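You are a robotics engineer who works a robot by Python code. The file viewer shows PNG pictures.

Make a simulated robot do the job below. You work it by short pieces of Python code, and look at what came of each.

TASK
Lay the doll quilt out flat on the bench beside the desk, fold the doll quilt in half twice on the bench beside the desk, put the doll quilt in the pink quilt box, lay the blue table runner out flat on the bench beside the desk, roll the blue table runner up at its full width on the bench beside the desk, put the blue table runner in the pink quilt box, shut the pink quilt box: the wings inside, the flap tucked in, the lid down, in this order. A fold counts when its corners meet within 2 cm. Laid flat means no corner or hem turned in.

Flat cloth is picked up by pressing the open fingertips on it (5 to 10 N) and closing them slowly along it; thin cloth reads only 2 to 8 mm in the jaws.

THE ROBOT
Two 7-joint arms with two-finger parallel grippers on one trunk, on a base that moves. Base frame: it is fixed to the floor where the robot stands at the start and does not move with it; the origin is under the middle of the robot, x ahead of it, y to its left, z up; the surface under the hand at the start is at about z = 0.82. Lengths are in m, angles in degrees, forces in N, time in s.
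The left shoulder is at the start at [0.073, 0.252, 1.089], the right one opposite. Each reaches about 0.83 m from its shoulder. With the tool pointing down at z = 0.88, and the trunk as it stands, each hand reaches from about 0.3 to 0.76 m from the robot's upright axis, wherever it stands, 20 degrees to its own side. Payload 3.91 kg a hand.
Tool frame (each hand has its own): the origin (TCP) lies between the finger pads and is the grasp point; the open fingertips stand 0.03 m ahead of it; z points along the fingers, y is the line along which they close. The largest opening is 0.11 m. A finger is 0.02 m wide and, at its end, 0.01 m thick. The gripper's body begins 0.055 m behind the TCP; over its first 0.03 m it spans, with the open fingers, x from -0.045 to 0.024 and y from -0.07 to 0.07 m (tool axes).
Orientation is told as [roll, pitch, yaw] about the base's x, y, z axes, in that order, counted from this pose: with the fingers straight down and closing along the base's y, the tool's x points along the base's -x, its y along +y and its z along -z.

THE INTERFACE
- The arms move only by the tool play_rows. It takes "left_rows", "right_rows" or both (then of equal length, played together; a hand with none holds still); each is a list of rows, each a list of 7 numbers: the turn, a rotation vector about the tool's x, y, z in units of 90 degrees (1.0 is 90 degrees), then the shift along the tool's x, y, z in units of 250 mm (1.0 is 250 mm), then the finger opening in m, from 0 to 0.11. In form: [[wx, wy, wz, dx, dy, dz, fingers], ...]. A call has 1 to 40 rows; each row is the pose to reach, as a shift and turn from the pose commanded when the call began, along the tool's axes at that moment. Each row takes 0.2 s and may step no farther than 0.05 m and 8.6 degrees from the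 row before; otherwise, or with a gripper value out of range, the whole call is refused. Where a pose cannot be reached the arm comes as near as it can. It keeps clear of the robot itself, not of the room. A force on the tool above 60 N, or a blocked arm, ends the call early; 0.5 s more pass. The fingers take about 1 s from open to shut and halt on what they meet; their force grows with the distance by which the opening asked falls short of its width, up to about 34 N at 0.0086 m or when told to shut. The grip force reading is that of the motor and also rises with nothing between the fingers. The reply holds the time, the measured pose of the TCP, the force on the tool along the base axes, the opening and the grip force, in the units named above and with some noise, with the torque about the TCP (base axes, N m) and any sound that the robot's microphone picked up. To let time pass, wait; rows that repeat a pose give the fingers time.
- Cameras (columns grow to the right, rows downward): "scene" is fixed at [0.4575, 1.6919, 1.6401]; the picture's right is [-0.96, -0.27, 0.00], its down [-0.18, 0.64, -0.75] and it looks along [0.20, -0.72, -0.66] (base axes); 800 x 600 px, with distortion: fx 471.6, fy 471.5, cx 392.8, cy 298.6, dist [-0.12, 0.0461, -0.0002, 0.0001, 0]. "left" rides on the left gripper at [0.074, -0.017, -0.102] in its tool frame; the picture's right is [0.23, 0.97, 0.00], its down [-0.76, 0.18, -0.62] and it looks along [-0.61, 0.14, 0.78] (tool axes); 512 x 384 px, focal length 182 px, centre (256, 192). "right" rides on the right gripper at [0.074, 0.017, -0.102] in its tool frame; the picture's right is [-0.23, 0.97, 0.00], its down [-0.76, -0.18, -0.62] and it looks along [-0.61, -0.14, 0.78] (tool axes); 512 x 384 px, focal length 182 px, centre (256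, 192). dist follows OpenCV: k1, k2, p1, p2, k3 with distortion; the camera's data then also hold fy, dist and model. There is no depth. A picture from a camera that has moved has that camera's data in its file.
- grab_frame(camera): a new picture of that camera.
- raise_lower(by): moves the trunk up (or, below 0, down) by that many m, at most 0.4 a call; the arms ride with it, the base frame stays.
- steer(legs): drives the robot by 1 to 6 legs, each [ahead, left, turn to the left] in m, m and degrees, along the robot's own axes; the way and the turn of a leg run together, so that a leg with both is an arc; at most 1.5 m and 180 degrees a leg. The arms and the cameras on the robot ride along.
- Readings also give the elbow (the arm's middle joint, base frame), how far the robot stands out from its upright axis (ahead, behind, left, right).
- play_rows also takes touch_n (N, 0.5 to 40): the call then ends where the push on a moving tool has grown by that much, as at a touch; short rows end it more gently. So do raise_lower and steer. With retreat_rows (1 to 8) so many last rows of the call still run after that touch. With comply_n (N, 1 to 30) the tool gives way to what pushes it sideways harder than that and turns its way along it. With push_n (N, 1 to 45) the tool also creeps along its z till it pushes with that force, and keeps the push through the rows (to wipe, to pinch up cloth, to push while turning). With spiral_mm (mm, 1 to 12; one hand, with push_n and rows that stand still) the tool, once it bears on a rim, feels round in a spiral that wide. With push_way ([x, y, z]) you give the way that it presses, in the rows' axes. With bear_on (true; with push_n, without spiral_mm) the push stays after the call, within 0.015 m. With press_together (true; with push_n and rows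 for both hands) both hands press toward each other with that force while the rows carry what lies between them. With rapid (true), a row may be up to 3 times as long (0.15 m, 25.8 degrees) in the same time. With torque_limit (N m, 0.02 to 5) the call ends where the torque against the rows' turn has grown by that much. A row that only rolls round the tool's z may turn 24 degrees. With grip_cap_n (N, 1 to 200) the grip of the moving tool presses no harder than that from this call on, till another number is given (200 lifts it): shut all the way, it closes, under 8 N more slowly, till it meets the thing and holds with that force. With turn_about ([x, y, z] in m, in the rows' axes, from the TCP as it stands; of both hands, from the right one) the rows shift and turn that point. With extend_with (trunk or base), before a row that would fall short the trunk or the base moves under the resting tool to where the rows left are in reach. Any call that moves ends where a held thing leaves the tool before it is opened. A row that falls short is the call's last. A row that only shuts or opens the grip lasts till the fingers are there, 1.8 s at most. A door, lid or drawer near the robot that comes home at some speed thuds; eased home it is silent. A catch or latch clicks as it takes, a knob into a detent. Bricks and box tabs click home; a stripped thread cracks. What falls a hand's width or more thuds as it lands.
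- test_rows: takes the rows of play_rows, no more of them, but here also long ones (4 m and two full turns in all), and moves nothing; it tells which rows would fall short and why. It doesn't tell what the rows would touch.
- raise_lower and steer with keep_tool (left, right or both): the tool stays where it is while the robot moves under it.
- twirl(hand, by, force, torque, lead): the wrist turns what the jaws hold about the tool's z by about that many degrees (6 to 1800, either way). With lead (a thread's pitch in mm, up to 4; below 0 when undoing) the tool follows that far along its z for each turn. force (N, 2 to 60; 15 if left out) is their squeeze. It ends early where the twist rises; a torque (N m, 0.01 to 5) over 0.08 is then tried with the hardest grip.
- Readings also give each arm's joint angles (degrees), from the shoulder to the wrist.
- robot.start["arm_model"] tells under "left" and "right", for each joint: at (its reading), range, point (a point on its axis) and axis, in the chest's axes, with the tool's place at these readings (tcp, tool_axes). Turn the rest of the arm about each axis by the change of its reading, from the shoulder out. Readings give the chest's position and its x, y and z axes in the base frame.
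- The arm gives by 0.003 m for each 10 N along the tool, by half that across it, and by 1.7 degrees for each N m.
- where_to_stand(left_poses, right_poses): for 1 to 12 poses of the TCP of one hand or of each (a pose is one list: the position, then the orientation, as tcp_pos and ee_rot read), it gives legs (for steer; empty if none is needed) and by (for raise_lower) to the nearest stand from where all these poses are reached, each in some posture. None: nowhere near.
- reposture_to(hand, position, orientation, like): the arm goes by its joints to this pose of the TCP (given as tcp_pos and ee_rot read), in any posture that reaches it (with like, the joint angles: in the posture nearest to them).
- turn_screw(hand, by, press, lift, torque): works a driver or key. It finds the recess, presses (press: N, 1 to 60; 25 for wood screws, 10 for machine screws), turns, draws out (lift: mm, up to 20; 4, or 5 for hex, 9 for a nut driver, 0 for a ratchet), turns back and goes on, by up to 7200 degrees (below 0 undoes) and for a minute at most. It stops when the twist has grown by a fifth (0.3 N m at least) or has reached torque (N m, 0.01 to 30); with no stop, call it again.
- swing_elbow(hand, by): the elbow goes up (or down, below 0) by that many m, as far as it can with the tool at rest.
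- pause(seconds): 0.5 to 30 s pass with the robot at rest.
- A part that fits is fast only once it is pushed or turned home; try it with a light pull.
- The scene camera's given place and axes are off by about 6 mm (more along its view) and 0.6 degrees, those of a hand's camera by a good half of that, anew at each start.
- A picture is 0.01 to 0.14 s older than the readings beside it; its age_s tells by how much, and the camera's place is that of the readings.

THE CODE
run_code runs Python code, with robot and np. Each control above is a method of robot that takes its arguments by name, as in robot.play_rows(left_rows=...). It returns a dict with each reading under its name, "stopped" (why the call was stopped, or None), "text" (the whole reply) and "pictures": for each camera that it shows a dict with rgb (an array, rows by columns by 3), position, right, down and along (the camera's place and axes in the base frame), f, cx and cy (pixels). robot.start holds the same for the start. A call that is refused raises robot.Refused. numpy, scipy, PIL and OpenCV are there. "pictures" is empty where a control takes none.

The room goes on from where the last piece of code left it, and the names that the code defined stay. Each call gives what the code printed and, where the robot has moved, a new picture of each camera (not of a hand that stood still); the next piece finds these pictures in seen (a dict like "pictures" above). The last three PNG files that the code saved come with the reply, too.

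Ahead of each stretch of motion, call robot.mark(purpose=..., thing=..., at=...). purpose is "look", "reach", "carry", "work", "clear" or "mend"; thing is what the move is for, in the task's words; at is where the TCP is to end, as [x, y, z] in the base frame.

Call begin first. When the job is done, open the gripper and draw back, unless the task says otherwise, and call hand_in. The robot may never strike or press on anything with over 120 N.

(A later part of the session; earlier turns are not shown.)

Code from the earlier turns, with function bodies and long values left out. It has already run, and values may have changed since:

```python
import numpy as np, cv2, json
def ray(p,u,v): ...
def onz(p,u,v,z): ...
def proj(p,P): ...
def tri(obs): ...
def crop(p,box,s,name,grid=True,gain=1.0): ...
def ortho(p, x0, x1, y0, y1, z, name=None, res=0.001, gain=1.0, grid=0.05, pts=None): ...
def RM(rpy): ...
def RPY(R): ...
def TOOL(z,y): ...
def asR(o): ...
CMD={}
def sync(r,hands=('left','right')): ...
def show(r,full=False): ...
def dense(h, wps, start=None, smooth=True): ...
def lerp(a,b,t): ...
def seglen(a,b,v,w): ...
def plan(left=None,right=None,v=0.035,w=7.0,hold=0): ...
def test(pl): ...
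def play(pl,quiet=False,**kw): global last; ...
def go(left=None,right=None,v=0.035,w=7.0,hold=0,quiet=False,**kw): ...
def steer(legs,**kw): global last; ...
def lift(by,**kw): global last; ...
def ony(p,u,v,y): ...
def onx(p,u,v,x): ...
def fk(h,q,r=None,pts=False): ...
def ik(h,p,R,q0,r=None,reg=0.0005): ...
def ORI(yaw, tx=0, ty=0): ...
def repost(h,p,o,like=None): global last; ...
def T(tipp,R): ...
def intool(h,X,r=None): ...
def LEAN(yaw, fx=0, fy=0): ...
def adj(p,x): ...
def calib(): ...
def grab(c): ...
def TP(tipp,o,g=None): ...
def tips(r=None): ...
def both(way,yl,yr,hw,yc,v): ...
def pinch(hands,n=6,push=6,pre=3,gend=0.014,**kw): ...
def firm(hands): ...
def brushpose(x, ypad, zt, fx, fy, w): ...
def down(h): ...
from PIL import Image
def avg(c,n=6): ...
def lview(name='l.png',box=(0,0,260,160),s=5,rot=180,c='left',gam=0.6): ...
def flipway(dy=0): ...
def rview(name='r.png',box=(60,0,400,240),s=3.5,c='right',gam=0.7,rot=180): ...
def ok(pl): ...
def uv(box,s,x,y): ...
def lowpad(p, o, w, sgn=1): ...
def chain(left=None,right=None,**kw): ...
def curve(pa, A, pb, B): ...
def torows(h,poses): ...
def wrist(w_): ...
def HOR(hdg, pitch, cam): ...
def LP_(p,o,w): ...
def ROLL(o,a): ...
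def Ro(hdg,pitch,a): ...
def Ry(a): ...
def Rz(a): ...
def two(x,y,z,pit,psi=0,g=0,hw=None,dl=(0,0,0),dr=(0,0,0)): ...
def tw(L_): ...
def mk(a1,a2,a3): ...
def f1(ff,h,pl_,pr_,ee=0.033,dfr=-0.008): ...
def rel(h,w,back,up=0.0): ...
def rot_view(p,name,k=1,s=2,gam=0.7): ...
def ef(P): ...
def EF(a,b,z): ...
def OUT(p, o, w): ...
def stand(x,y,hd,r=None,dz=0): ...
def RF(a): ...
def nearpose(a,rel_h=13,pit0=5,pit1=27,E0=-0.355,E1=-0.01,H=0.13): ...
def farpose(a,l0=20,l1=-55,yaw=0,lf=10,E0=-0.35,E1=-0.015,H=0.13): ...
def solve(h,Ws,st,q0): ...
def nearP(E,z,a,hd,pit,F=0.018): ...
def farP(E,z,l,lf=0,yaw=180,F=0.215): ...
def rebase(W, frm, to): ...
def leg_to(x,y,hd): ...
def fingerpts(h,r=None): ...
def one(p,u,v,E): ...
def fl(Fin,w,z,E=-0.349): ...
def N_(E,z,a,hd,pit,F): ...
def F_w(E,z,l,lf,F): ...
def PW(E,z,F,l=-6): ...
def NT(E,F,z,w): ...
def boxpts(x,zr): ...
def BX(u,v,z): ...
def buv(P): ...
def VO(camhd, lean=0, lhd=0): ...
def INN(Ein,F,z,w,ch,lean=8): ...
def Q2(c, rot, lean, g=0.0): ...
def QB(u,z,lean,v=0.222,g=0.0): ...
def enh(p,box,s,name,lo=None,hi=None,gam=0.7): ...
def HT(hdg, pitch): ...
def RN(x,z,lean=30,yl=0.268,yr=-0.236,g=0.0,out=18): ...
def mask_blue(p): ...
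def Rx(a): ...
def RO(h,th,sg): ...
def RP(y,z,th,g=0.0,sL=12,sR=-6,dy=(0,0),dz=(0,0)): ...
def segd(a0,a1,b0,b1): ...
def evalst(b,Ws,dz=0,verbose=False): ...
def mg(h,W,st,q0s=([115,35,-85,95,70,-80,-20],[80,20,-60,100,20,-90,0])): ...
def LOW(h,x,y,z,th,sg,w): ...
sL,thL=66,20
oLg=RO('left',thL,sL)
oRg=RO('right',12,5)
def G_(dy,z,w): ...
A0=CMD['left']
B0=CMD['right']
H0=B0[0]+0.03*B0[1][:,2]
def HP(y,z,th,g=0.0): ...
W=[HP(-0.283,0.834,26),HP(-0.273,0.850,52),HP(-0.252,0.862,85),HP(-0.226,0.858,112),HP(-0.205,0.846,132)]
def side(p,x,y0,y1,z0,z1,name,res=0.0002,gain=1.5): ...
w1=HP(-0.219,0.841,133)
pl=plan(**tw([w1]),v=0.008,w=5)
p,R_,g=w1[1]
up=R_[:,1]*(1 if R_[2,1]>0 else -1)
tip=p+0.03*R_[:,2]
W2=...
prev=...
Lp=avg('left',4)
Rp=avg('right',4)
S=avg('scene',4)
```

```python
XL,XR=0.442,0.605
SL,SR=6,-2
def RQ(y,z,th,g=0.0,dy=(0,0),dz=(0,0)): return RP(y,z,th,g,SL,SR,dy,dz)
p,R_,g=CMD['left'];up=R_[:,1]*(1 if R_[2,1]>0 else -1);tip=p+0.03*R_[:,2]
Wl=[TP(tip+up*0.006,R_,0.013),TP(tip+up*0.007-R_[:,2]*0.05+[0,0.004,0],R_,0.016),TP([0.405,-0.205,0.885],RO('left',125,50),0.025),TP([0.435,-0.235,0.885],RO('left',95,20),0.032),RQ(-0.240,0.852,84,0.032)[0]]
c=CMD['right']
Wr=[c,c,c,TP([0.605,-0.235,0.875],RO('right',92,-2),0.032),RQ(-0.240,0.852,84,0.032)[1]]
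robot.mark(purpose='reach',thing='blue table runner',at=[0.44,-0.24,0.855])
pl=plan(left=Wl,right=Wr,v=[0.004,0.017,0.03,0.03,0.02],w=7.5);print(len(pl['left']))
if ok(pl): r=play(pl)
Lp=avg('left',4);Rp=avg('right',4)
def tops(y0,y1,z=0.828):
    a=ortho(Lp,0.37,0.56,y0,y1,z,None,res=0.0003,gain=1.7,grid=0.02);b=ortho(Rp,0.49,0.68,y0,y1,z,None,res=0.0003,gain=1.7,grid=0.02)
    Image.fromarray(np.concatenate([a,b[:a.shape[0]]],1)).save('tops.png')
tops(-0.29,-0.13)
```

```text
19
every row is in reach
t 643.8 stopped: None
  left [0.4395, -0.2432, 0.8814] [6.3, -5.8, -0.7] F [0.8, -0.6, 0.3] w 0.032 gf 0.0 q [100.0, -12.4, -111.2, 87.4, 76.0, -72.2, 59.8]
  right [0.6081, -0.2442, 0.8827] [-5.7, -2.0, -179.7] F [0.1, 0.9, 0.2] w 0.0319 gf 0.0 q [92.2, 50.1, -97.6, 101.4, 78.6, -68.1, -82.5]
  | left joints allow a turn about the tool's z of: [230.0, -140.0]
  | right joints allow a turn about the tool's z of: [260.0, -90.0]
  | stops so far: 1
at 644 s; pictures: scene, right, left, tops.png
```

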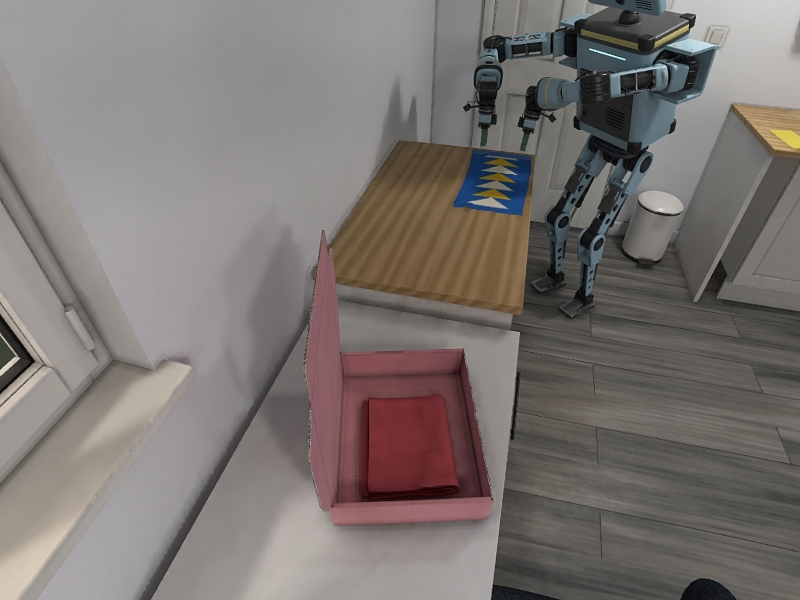

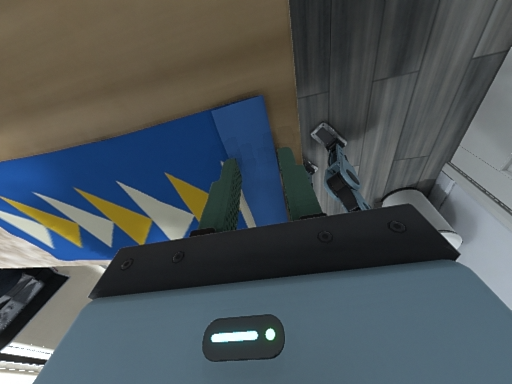

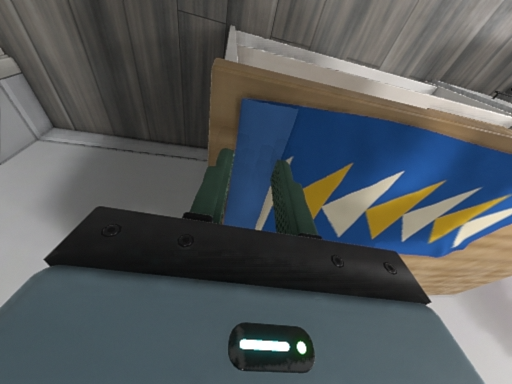

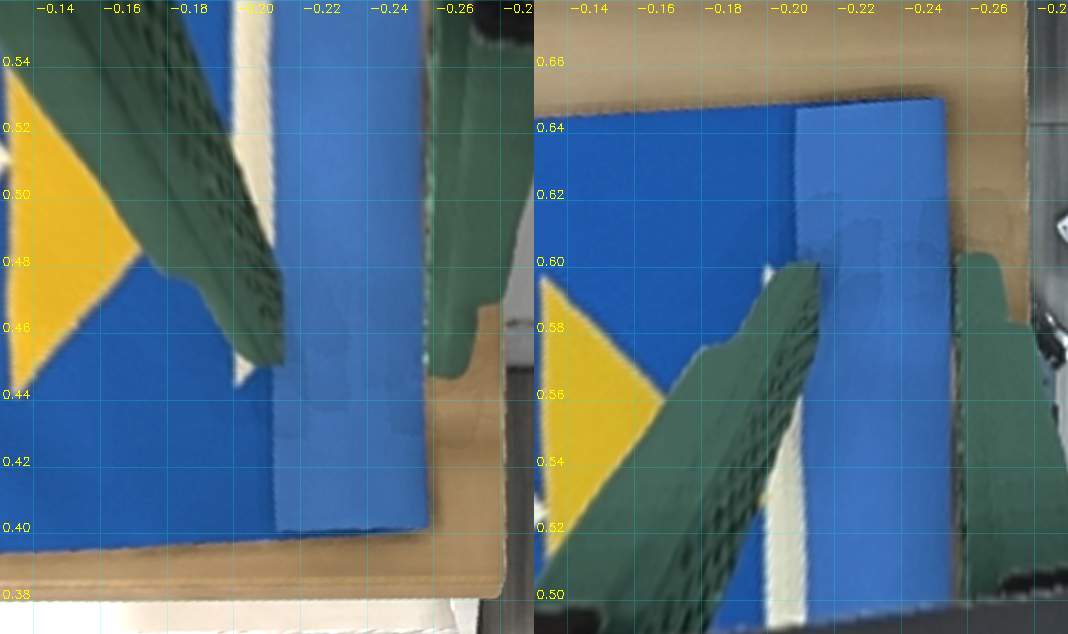

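```python
def cpinch(yb,depth,th,zc,gap=0.005,push=4,n=6,gend=0.008):
    w=depth+gap;yc=[y-gap+w/2 for y in yb]
    P=RQ(0,zc,th,w,dy=yc)
    Pu=RQ(0,zc+0.012,th,w,dy=yc)
    pl=plan(**tw([Pu,P]),v=[0.02,0.008]);
    if not ok(pl): return
    play(pl,quiet=True)
    rows={}
    for k,h in enumerate(('left','right')):
        p,R_,g=P[k];cl=R_[:,1]*(1 if R_[1,1]>0 else -1);cl=np.array([0,1.,0])
        rows[h]=[(p,R_,w)]*3+[(p+cl*(w-gi)/2,R_,gi) for gi in np.linspace(w,gend,n+1)[1:]]+[(p+cl*(w-gend+0.003)/2,R_,0.0)]*2
    return play(rows,push_n=push,grip_cap_n=30)
r=cpinch((-0.257,-0.254),0.026,84,0.8275)
print(tips())
Lp=avg('left',4);Rp=avg('right',4)
enh(Lp,(170,70,350,230),5,'l.png');enh(Rp,(170,70,350,230),5,'r.png')
```

```text
every row is in reach
t 647.2 stopped: None
  left [0.4392, -0.2355, 0.8531] [6.1, -6.0, -0.5] F [-0.3, -1.2, 2.3] w 0.0007 gf 0.8 q [96.7, -12.1, -113.3, 84.7, 73.4, -69.9, 58.7]
  right [0.6057, -0.2322, 0.8521] [-6.2, -2.0, -179.9] F [-0.3, -0.9, 5.0] w 0.0008 gf 0.5 q [88.8, 47.1, -97.8, 97.2, 76.5, -65.1, -82.8]
  | left joints allow a turn about the tool's z of: [210.0, -140.0]
  | right joints allow a turn about the tool's z of: [260.0, -90.0]
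  | stops so far: 1
{'left': array([ 0.4423, -0.2323,  0.8234]), 'right': array([ 0.6047, -0.229 ,  0.8223])}
at 647 s; pictures: scene, right, left, l.png, r.png
```

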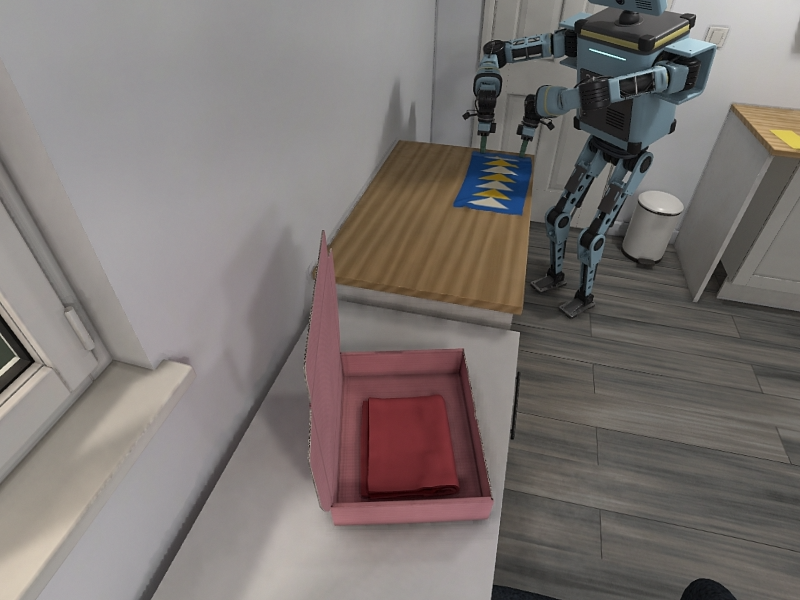

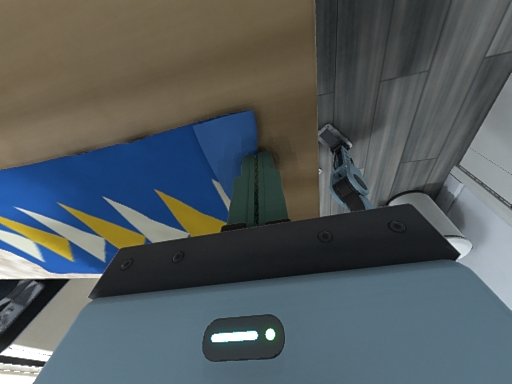

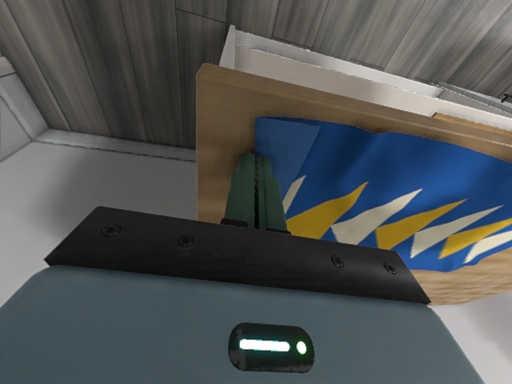

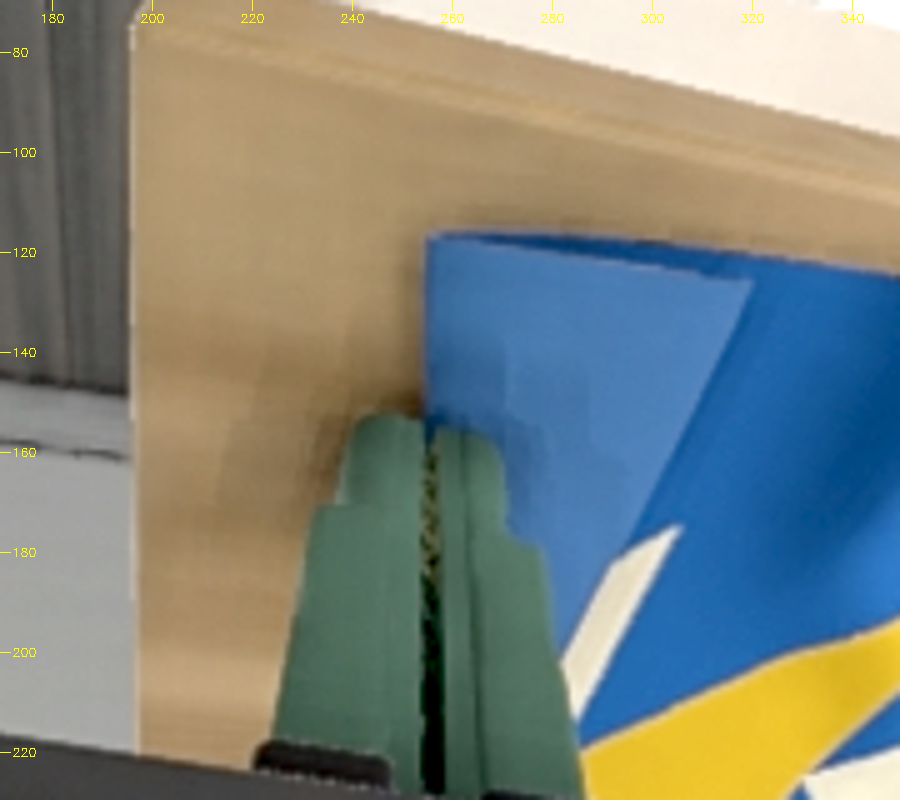

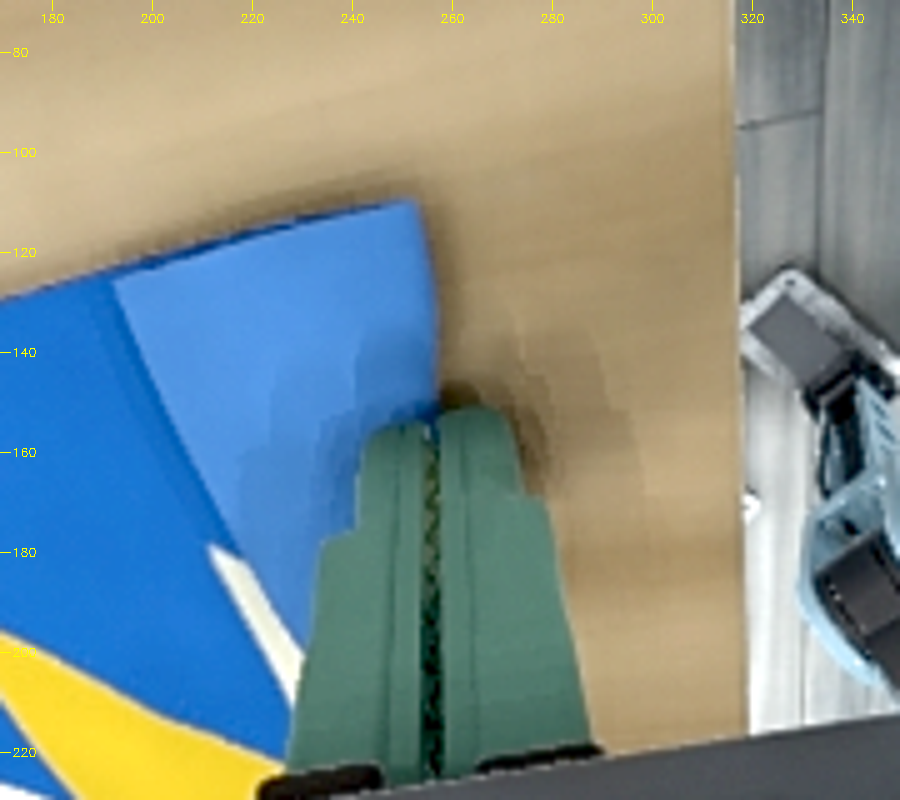

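```python
def cpinch(yb,depth,th,zc,gap=0.004,push=5,n=6,gend=0.008,move=0.0,pre=None,cap=30):
    # move: 0 = rear finger stays, 1 = front finger stays
    w=depth+gap;yc=[y-gap+w/2 for y in yb]
    P=RQ(0,zc,th,w,dy=yc);Pu=RQ(0,zc+0.012,th,w,dy=yc)
    W=(pre or [])+[Pu,P]
    pl=plan(**tw(W),v=[0.015]*(len(W)-1)+[0.008])
    if not ok(pl): return
    play(pl,quiet=True)
    rows={};cl=np.array([0,2*move-1.,0])
    for k,h in enumerate(('left','right')):
        p,R_,g=P[k]
        rows[h]=[(p,R_,w)]*4+[(p+cl*(w-gi)/2,R_,gi) for gi in np.linspace(w,gend,n+1)[1:]]+[(p+cl*(w-gend+0.003)/2,R_,0.0)]*2
    return play(rows,push_n=push,grip_cap_n=cap)
print(onz(Lp,254.5,125,0.829),onz(Lp,315,135,0.824),onz(Rp,256,125,0.829),onz(Rp,196,135,0.824))
robot.mark(purpose='mend',thing='blue table runner',at=[0.44,-0.23,0.853])
r=cpinch((-0.2315,-0.228),0.026,92,0.828,pre=[RQ(-0.230,0.838,87,0.004)])
print(tips())
Lp=avg('left',4);Rp=avg('right',4)
enh(Lp,(170,70,350,230),5,'l.png');enh(Rp,(170,70,350,230),5,'r.png')
```

```text
[ 0.4078 -0.2431  0.829 ] [ 0.409 -0.197  0.824] [ 0.6394 -0.2377  0.829 ] [ 0.639  -0.1909  0.824 ]
every row is in reach
t 651.4 stopped: None
  left [0.4383, -0.2321, 0.8529] [-1.9, -6.3, -0.1] F [0.9, 1.8, 3.9] w 0.0007 gf 1.4 q [94.6, -6.9, -110.0, 86.1, 75.2, -65.7, 53.8]
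  right [0.6066, -0.2277, 0.8527] [1.9, -2.0, -179.8] F [0.0, 1.3, 5.7] w 0.0011 gf 1.0 q [90.2, 41.9, -98.3, 91.7, 79.2, -73.5, -83.8]
  | left joints allow a turn about the tool's z of: [220.0, -150.0]
  | right joints allow a turn about the tool's z of: [260.0, -90.0]
  | stops so far: 1
{'left': array([ 0.4416, -0.2331,  0.8231]), 'right': array([ 0.6056, -0.2287,  0.8227])}
at 651 s; pictures: scene, right, left, l.png, r.png
```

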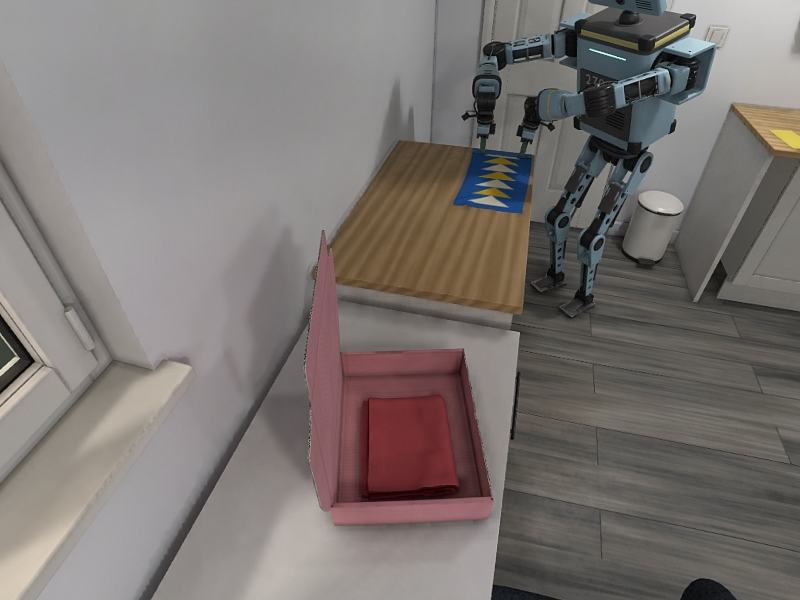

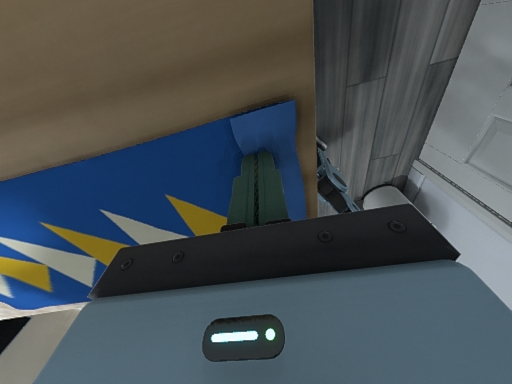

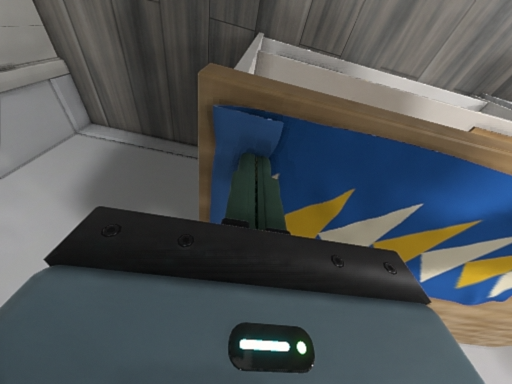

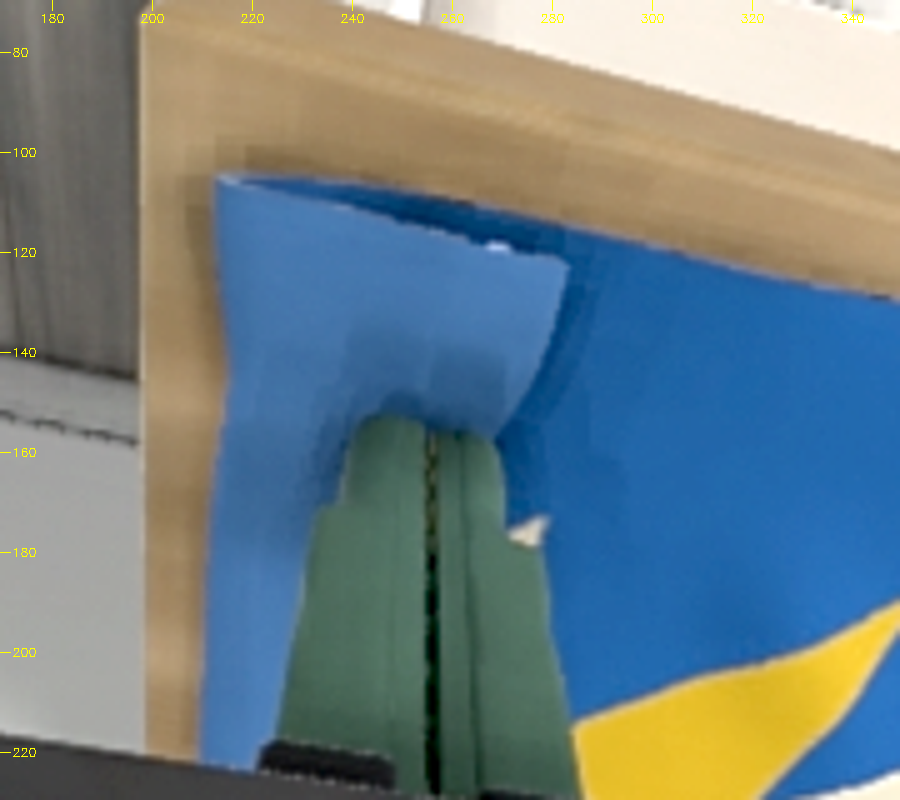

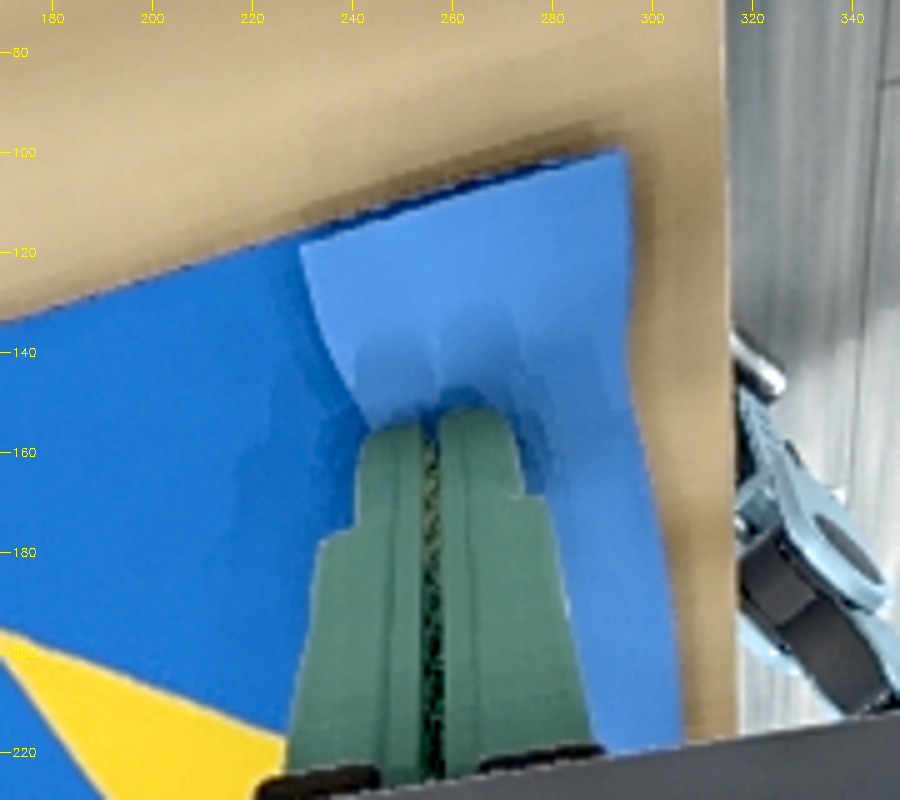

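```python
for p in [(213,106),(215,145),(211,175),(209,215)]: print('L',np.round(onz(Lp,*p,0.829),4))
for p in [(295,100),(295,135),(300,175),(305,215)]: print('R',np.round(onz(Rp,*p,0.829),4))
print('hem',onz(Lp,283,123,0.825),onz(Rp,230,119,0.825),'end',onz(Lp,198,150,0.818),onz(Rp,315,120,0.818))
tops(-0.29,-0.13)
```

```text
L [ 0.4016 -0.2682  0.829 ]
L [ 0.4288 -0.2652  0.829 ]
L [ 0.4582 -0.2666  0.829 ]
L [ 0.5136 -0.2659  0.829 ]
R [ 0.6499 -0.2637  0.829 ]
R [ 0.6268 -0.2617  0.829 ]
R [ 0.5909 -0.2629  0.829 ]
R [ 0.5398 -0.2645  0.829 ]
hem [ 0.4027 -0.222   0.825 ] [ 0.6471 -0.2195  0.825 ] end [ 0.444  -0.2805  0.818 ] [ 0.6297 -0.2791  0.818 ]
at 651 s; pictures: tops.png
```

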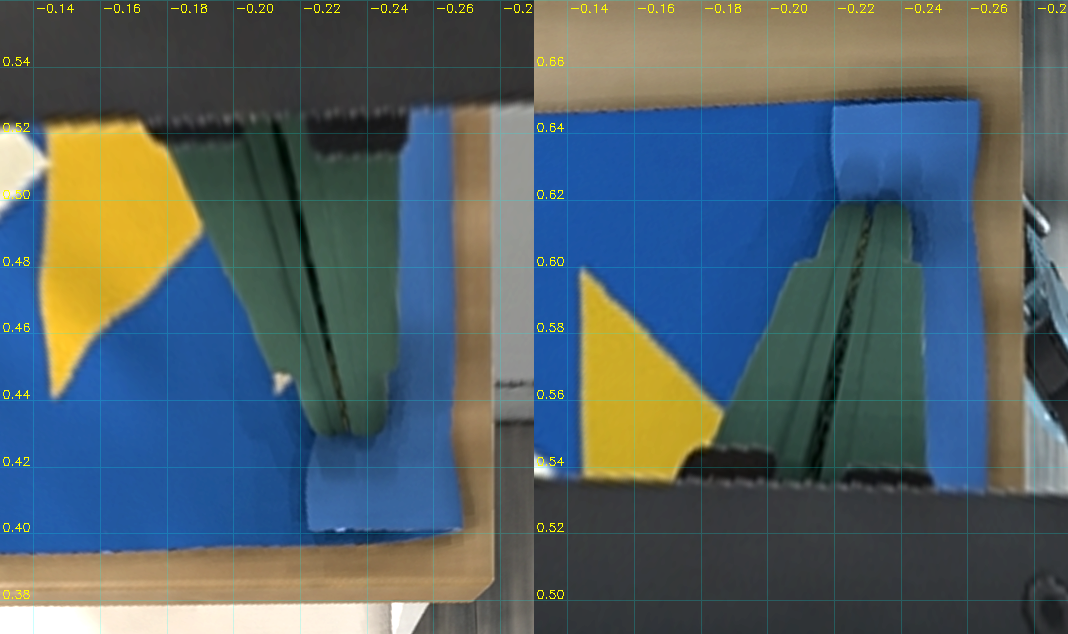

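```python
robot.mark(purpose='work',thing='blue table runner',at=[0.44,-0.262,0.853])
rows={}
for h,d in(('left',-0.030),('right',-0.033)):
    p,R_,g=CMD[h];rows[h]=[(p+[0,d*(k+1)/5,0],R_,0.0) for k in range(5)]
r=play(rows,push_n=4,quiet=True);print(tips())
robot.mark(purpose='reach',thing='blue table runner',at=[0.60,-0.31,0.83])
tL=np.array([0.452,-0.2915,0.806]);tR=np.array([0.605,-0.2835,0.804])
t_=tips()
Wl=[TP(t_['left']+[0,0,0.025],RO('left',90,10),0.006),TP([0.40,-0.275,0.875],RO('left',62,52),0.03),LP_(tL-oLg[:,2]*0.068+[0,0.002,0.012],RO('left',thL+7,sL),0.038),LP_(tL-oLg[:,2]*0.035,oLg,0.038)]
Wr=[TP(t_['right']+[0,0,0.025],RO('right',88,-2),0.006),TP([0.606,-0.305,0.868],RO('right',52,3),0.03),LP_([XR,-0.320,0.818],RO('right',22,5),0.038),LP_(tR+[0,-0.022,0],oRg,0.038)]
pl=plan(left=Wl,right=Wr,v=[0.015,0.03,0.03,0.02],w=8);print(len(pl['left']))
if ok(pl): r=play(pl)
Lp=avg('left',4);Rp=avg('right',4)
side(Lp,0.403,-0.33,-0.18,0.78,0.87,'l.png');enh(Rp,(200,70,320,200),7,'r.png')
```

```text
{'left': array([ 0.4435, -0.2617,  0.8229]), 'right': array([ 0.6048, -0.2616,  0.8222])}
16
left hand would fall short: row 13, 14 (row 13: the arm would meet the robot's body; short by 0.01 m and 7.0 degrees; the last pose is in reach with the trunk moved by -0.05 m; with extend_with the robot looks for a place from which the rows are in reach)
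at 653 s; pictures: scene, right, left, l.png, r.png
```

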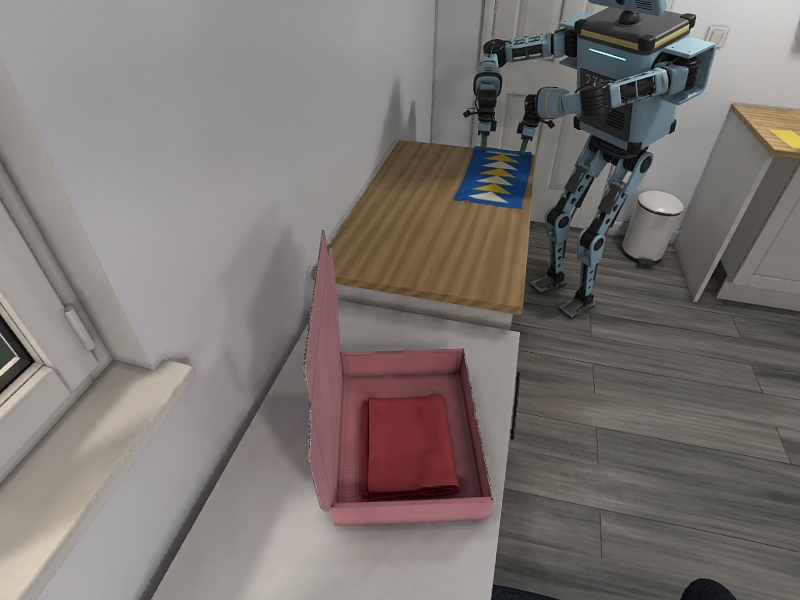

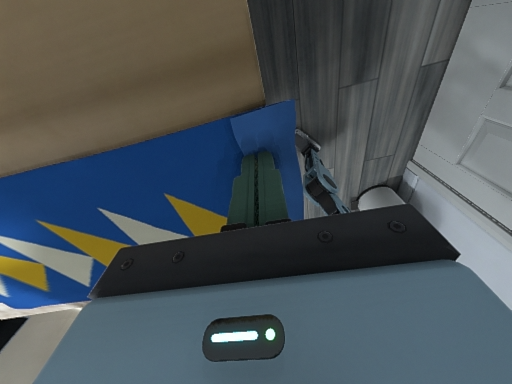

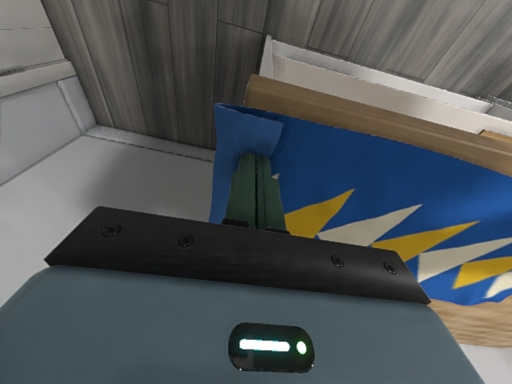

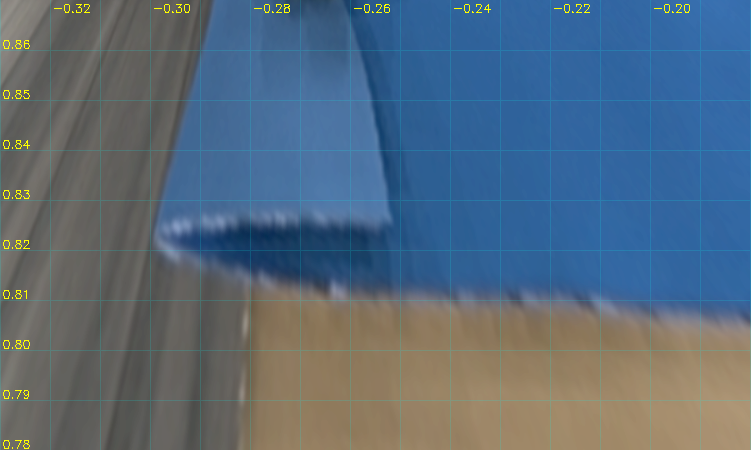

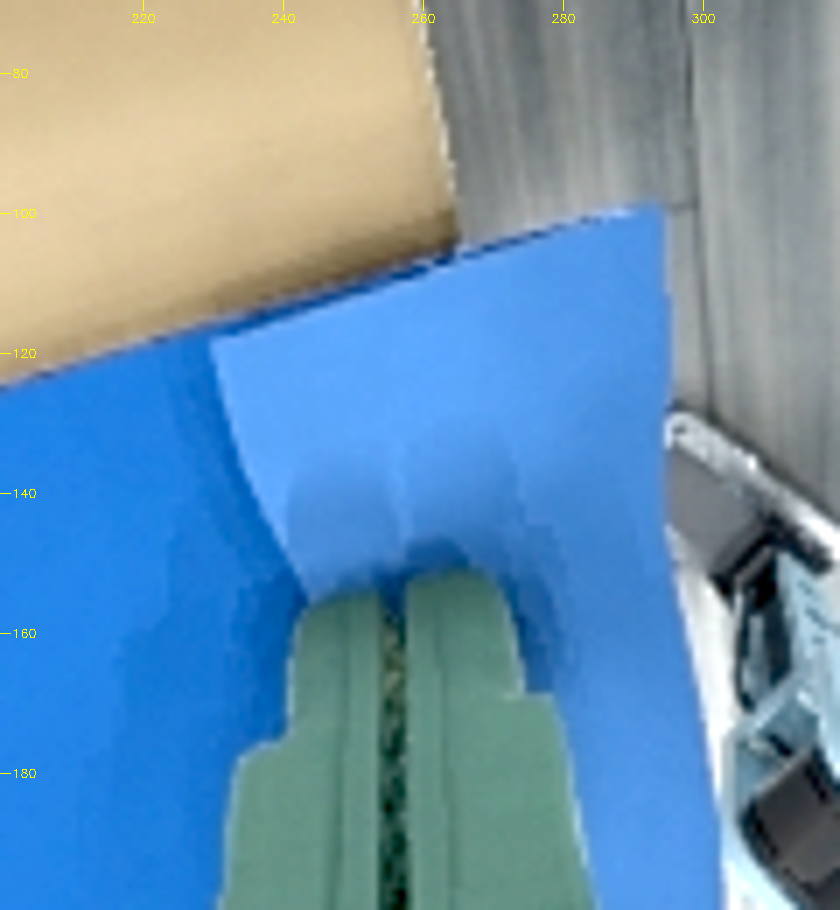

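```python
sL,thL=74,18
oLg=RO('left',thL,sL);tL=np.array([0.452,-0.2925,0.806])
Wl=[TP(t_['left']+[0,0,0.025],RO('left',90,10),0.006),TP([0.395,-0.265,0.875],RO('left',62,58),0.03),LP_([0.388,-0.299,0.822],RO('left',thL+12,sL+3),0.038),LP_([0.40,-0.300,0.808],oLg,0.038)]
pl=plan(left=Wl,right=Wr,v=[0.015,0.03,0.03,0.02],w=8);print(len(pl['left']))
if ok(pl): r=play(pl)
Lp=avg('left',4);Rp=avg('right',4)
side(Lp,0.40,-0.33,-0.18,0.78,0.87,'l.png');enh(Rp,(200,70,320,200),7,'r.png')
```

```text
16
every row is in reach
t 657.6 stopped: None
  left [0.3698, -0.3028, 0.829] [84.3, -17.5, -72.9] F [0.0, -0.2, 0.6] w 0.0378 gf 0.1 q [68.9, -14.4, -141.3, 94.8, -31.0, -104.3, 48.8]
  right [0.6019, -0.3311, 0.8279] [-78.0, 1.2, 174.8] F [-0.3, 0.6, -0.8] w 0.0378 gf 0.1 q [0.0, 53.6, -20.6, 99.9, -11.8, 21.4, -41.3]
  | left joints allow a turn about the tool's z of: [10.0, -150.0]
  | right joints allow a turn about the tool's z of: [270.0, -170.0]
  | stops so far: 1
at 658 s; pictures: scene, right, left, l.png, r.png
```

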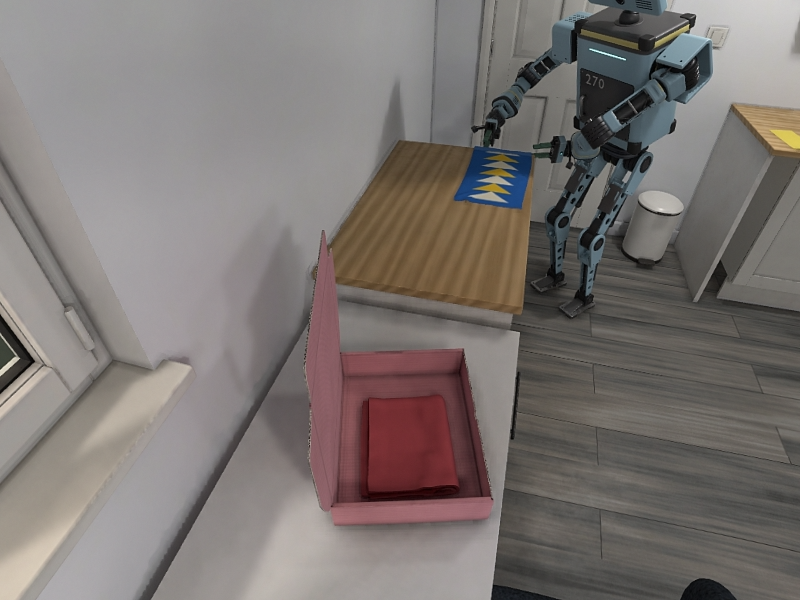

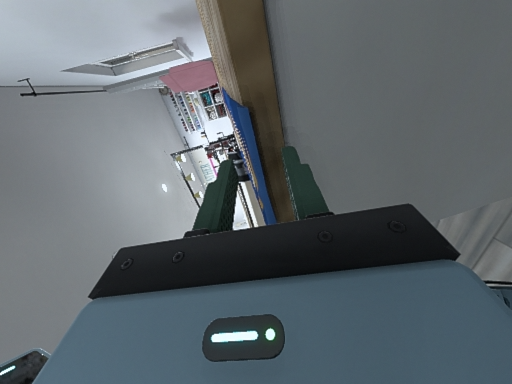

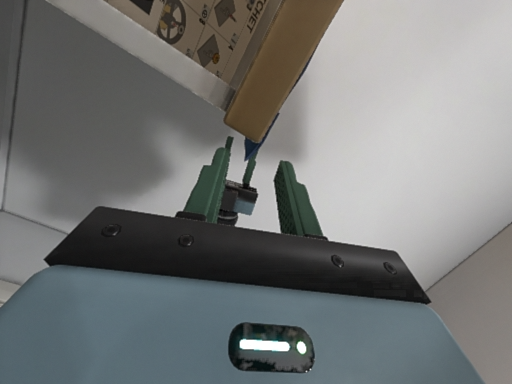

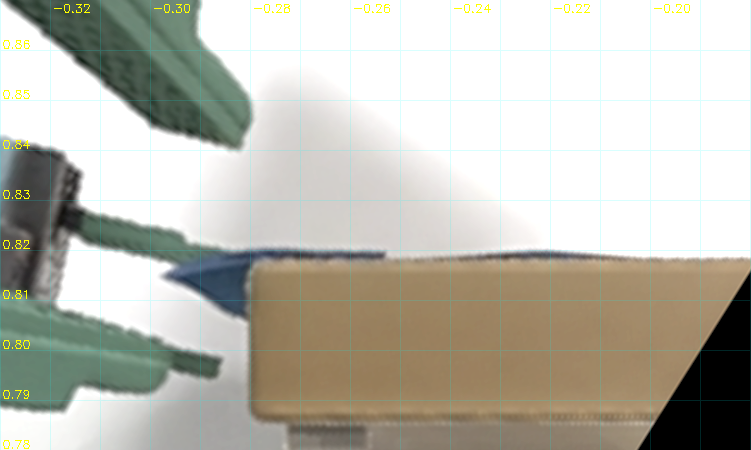

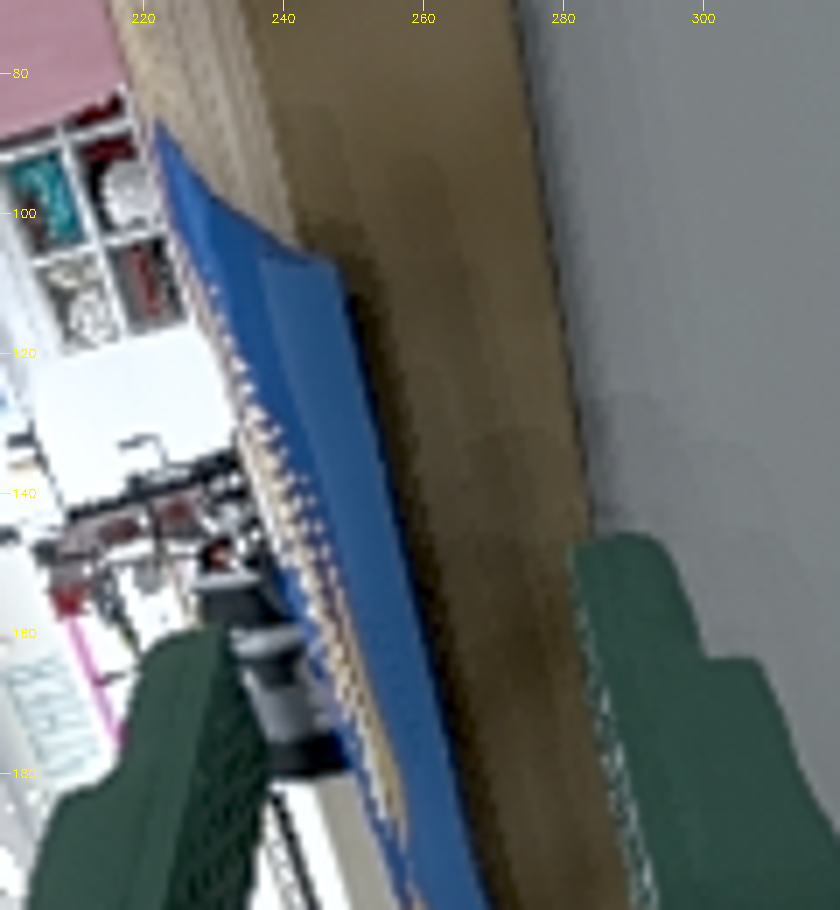

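```python
tL=np.array([0.452,-0.2930,0.806]);tR=np.array([0.605,-0.2835,0.804])
W=[G_(0,0.804,0.036),G_(0,0.813,0.026),G_(-0.0005,0.819,0.014),G_(-0.0005,0.8205,0.005),G_(-0.0005,0.8215,0.0)]
pl=plan(**tw(W),v=[0.014,0.006,0.006,0.004,0.004],hold=2);print(len(pl['left']))
if ok(pl): r=play(pl,grip_cap_n=30)
Lp=avg('left',4);Rp=avg('right',4)
side(Lp,0.40,-0.33,-0.18,0.78,0.87,'l.png');enh(Rp,(200,70,320,200),7,'r.png')
```

```text
10
every row is in reach
t 659.6 stopped: None
  left [0.4238, -0.3027, 0.8263] [84.4, -17.3, -72.9] F [-0.1, -0.1, 1.0] w 0.0022 gf 33.9 q [59.2, -7.8, -124.5, 86.2, -43.7, -87.6, 38.1]
  right [0.602, -0.315, 0.8255] [-77.7, 0.9, 174.7] F [0.3, -0.6, -0.2] w 0.0019 gf 33.8 q [3.9, 52.8, -23.8, 99.3, -12.6, 19.5, -40.1]
  | left joints allow a turn about the tool's z of: [70.0, -150.0]
  | right joints allow a turn about the tool's z of: [270.0, -170.0]
  | stops so far: 1
at 660 s; pictures: scene, right, left, l.png, r.png
```

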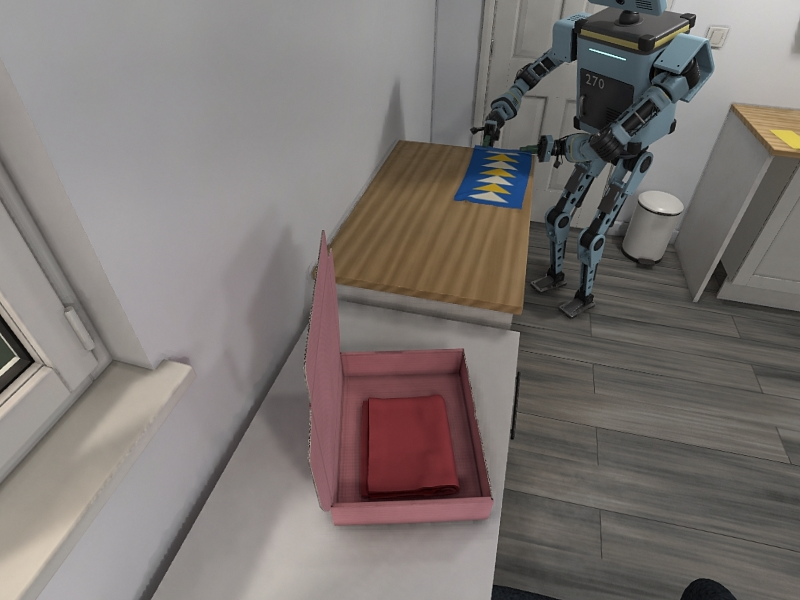

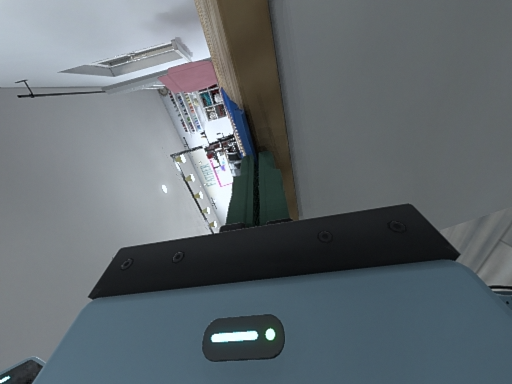

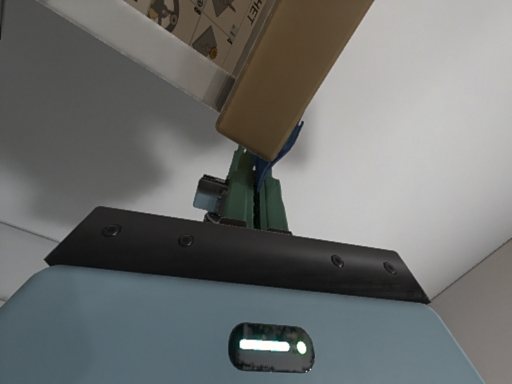

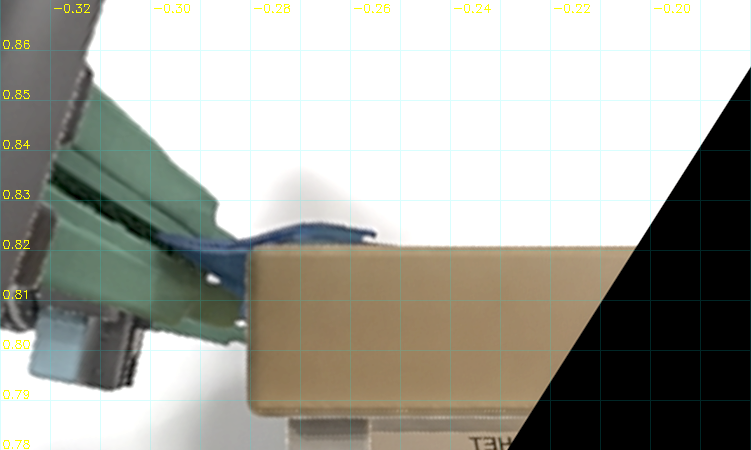

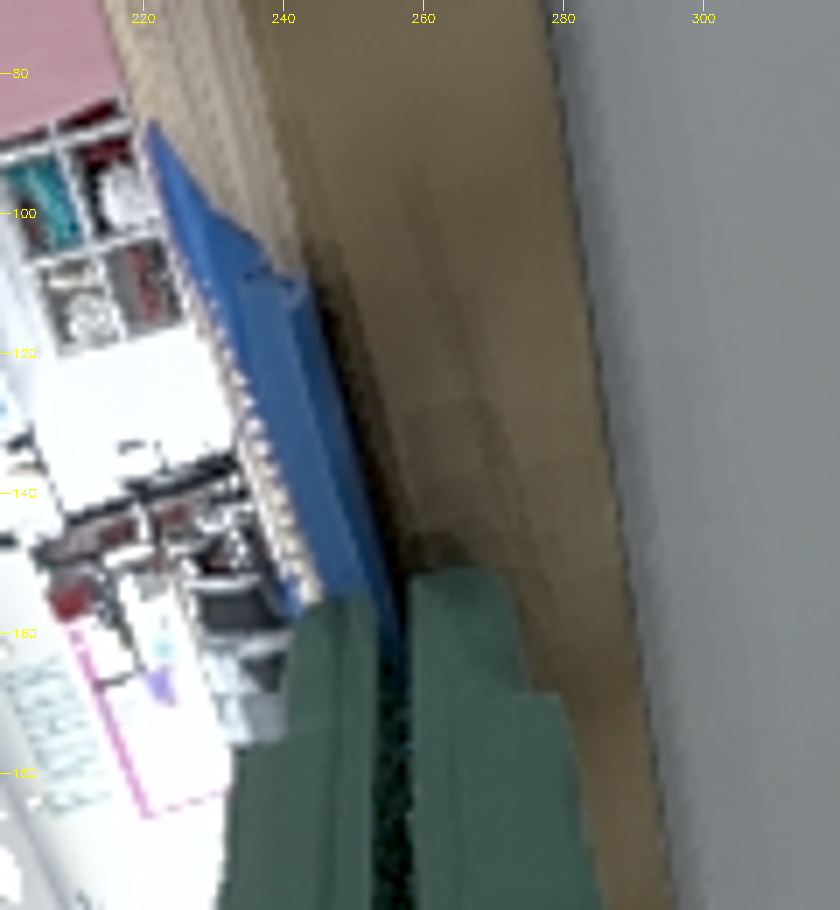

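```python
def setH():
    global A0,B0,H0,TH0
    A0=CMD['left'];B0=CMD['right'];H0=B0[0]+0.03*B0[1][:,2];TH0=np.degrees(np.arctan2(-B0[1][2,2],B0[1][1,2]))
def HP(y,z,th,g=0.0):
    Q=Rx(-(th-TH0));H=np.array([H0[0],y,z])
    return tuple((H+Q@(w[0]-H0),Q@w[1],g) for w in(A0,B0))
setH();print(H0,TH0)
W=[HP(-0.305,0.831,26),HP(-0.323,0.840,44),HP(-0.319,0.853,66),HP(-0.303,0.857,90),HP(-0.286,0.852,113),HP(-0.272,0.843,130)]
robot.mark(purpose='work',thing='blue table runner',at=[0.605,-0.252,0.866])
pl=plan(**tw(W),v=0.012,w=8,hold=1);print(len(pl['left']))
if ok(pl): r=play(pl)
Lp=avg('left',4);Rp=avg('right',4)
side(Lp,0.40,-0.33,-0.18,0.79,0.88,'l.png');enh(Rp,(170,60,330,220),6,'r.png')
```

```text
[ 0.605  -0.284   0.8215] 12.000000000000012
19
every row is in reach
t 665.0 stopped: None
  left [0.423, -0.2617, 0.8547] [-74.8, -41.8, 68.1] F [0.9, 0.0, 1.1] w 0.0018 gf 33.8 q [44.2, 17.5, -88.6, 103.2, -44.9, -31.6, 124.7]
  right [0.602, -0.254, 0.8636] [40.0, 4.0, -177.3] F [0.7, 0.1, -0.4] w 0.0019 gf 34.5 q [96.1, 22.5, -113.1, 73.1, 88.4, -102.0, -84.0]
  | left joints allow a turn about the tool's z of: [350.0, -140.0]
  | right joints allow a turn about the tool's z of: [260.0, -80.0]
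  | stops so far: 1
at 665 s; pictures: scene, right, left, l.png, r.png
```

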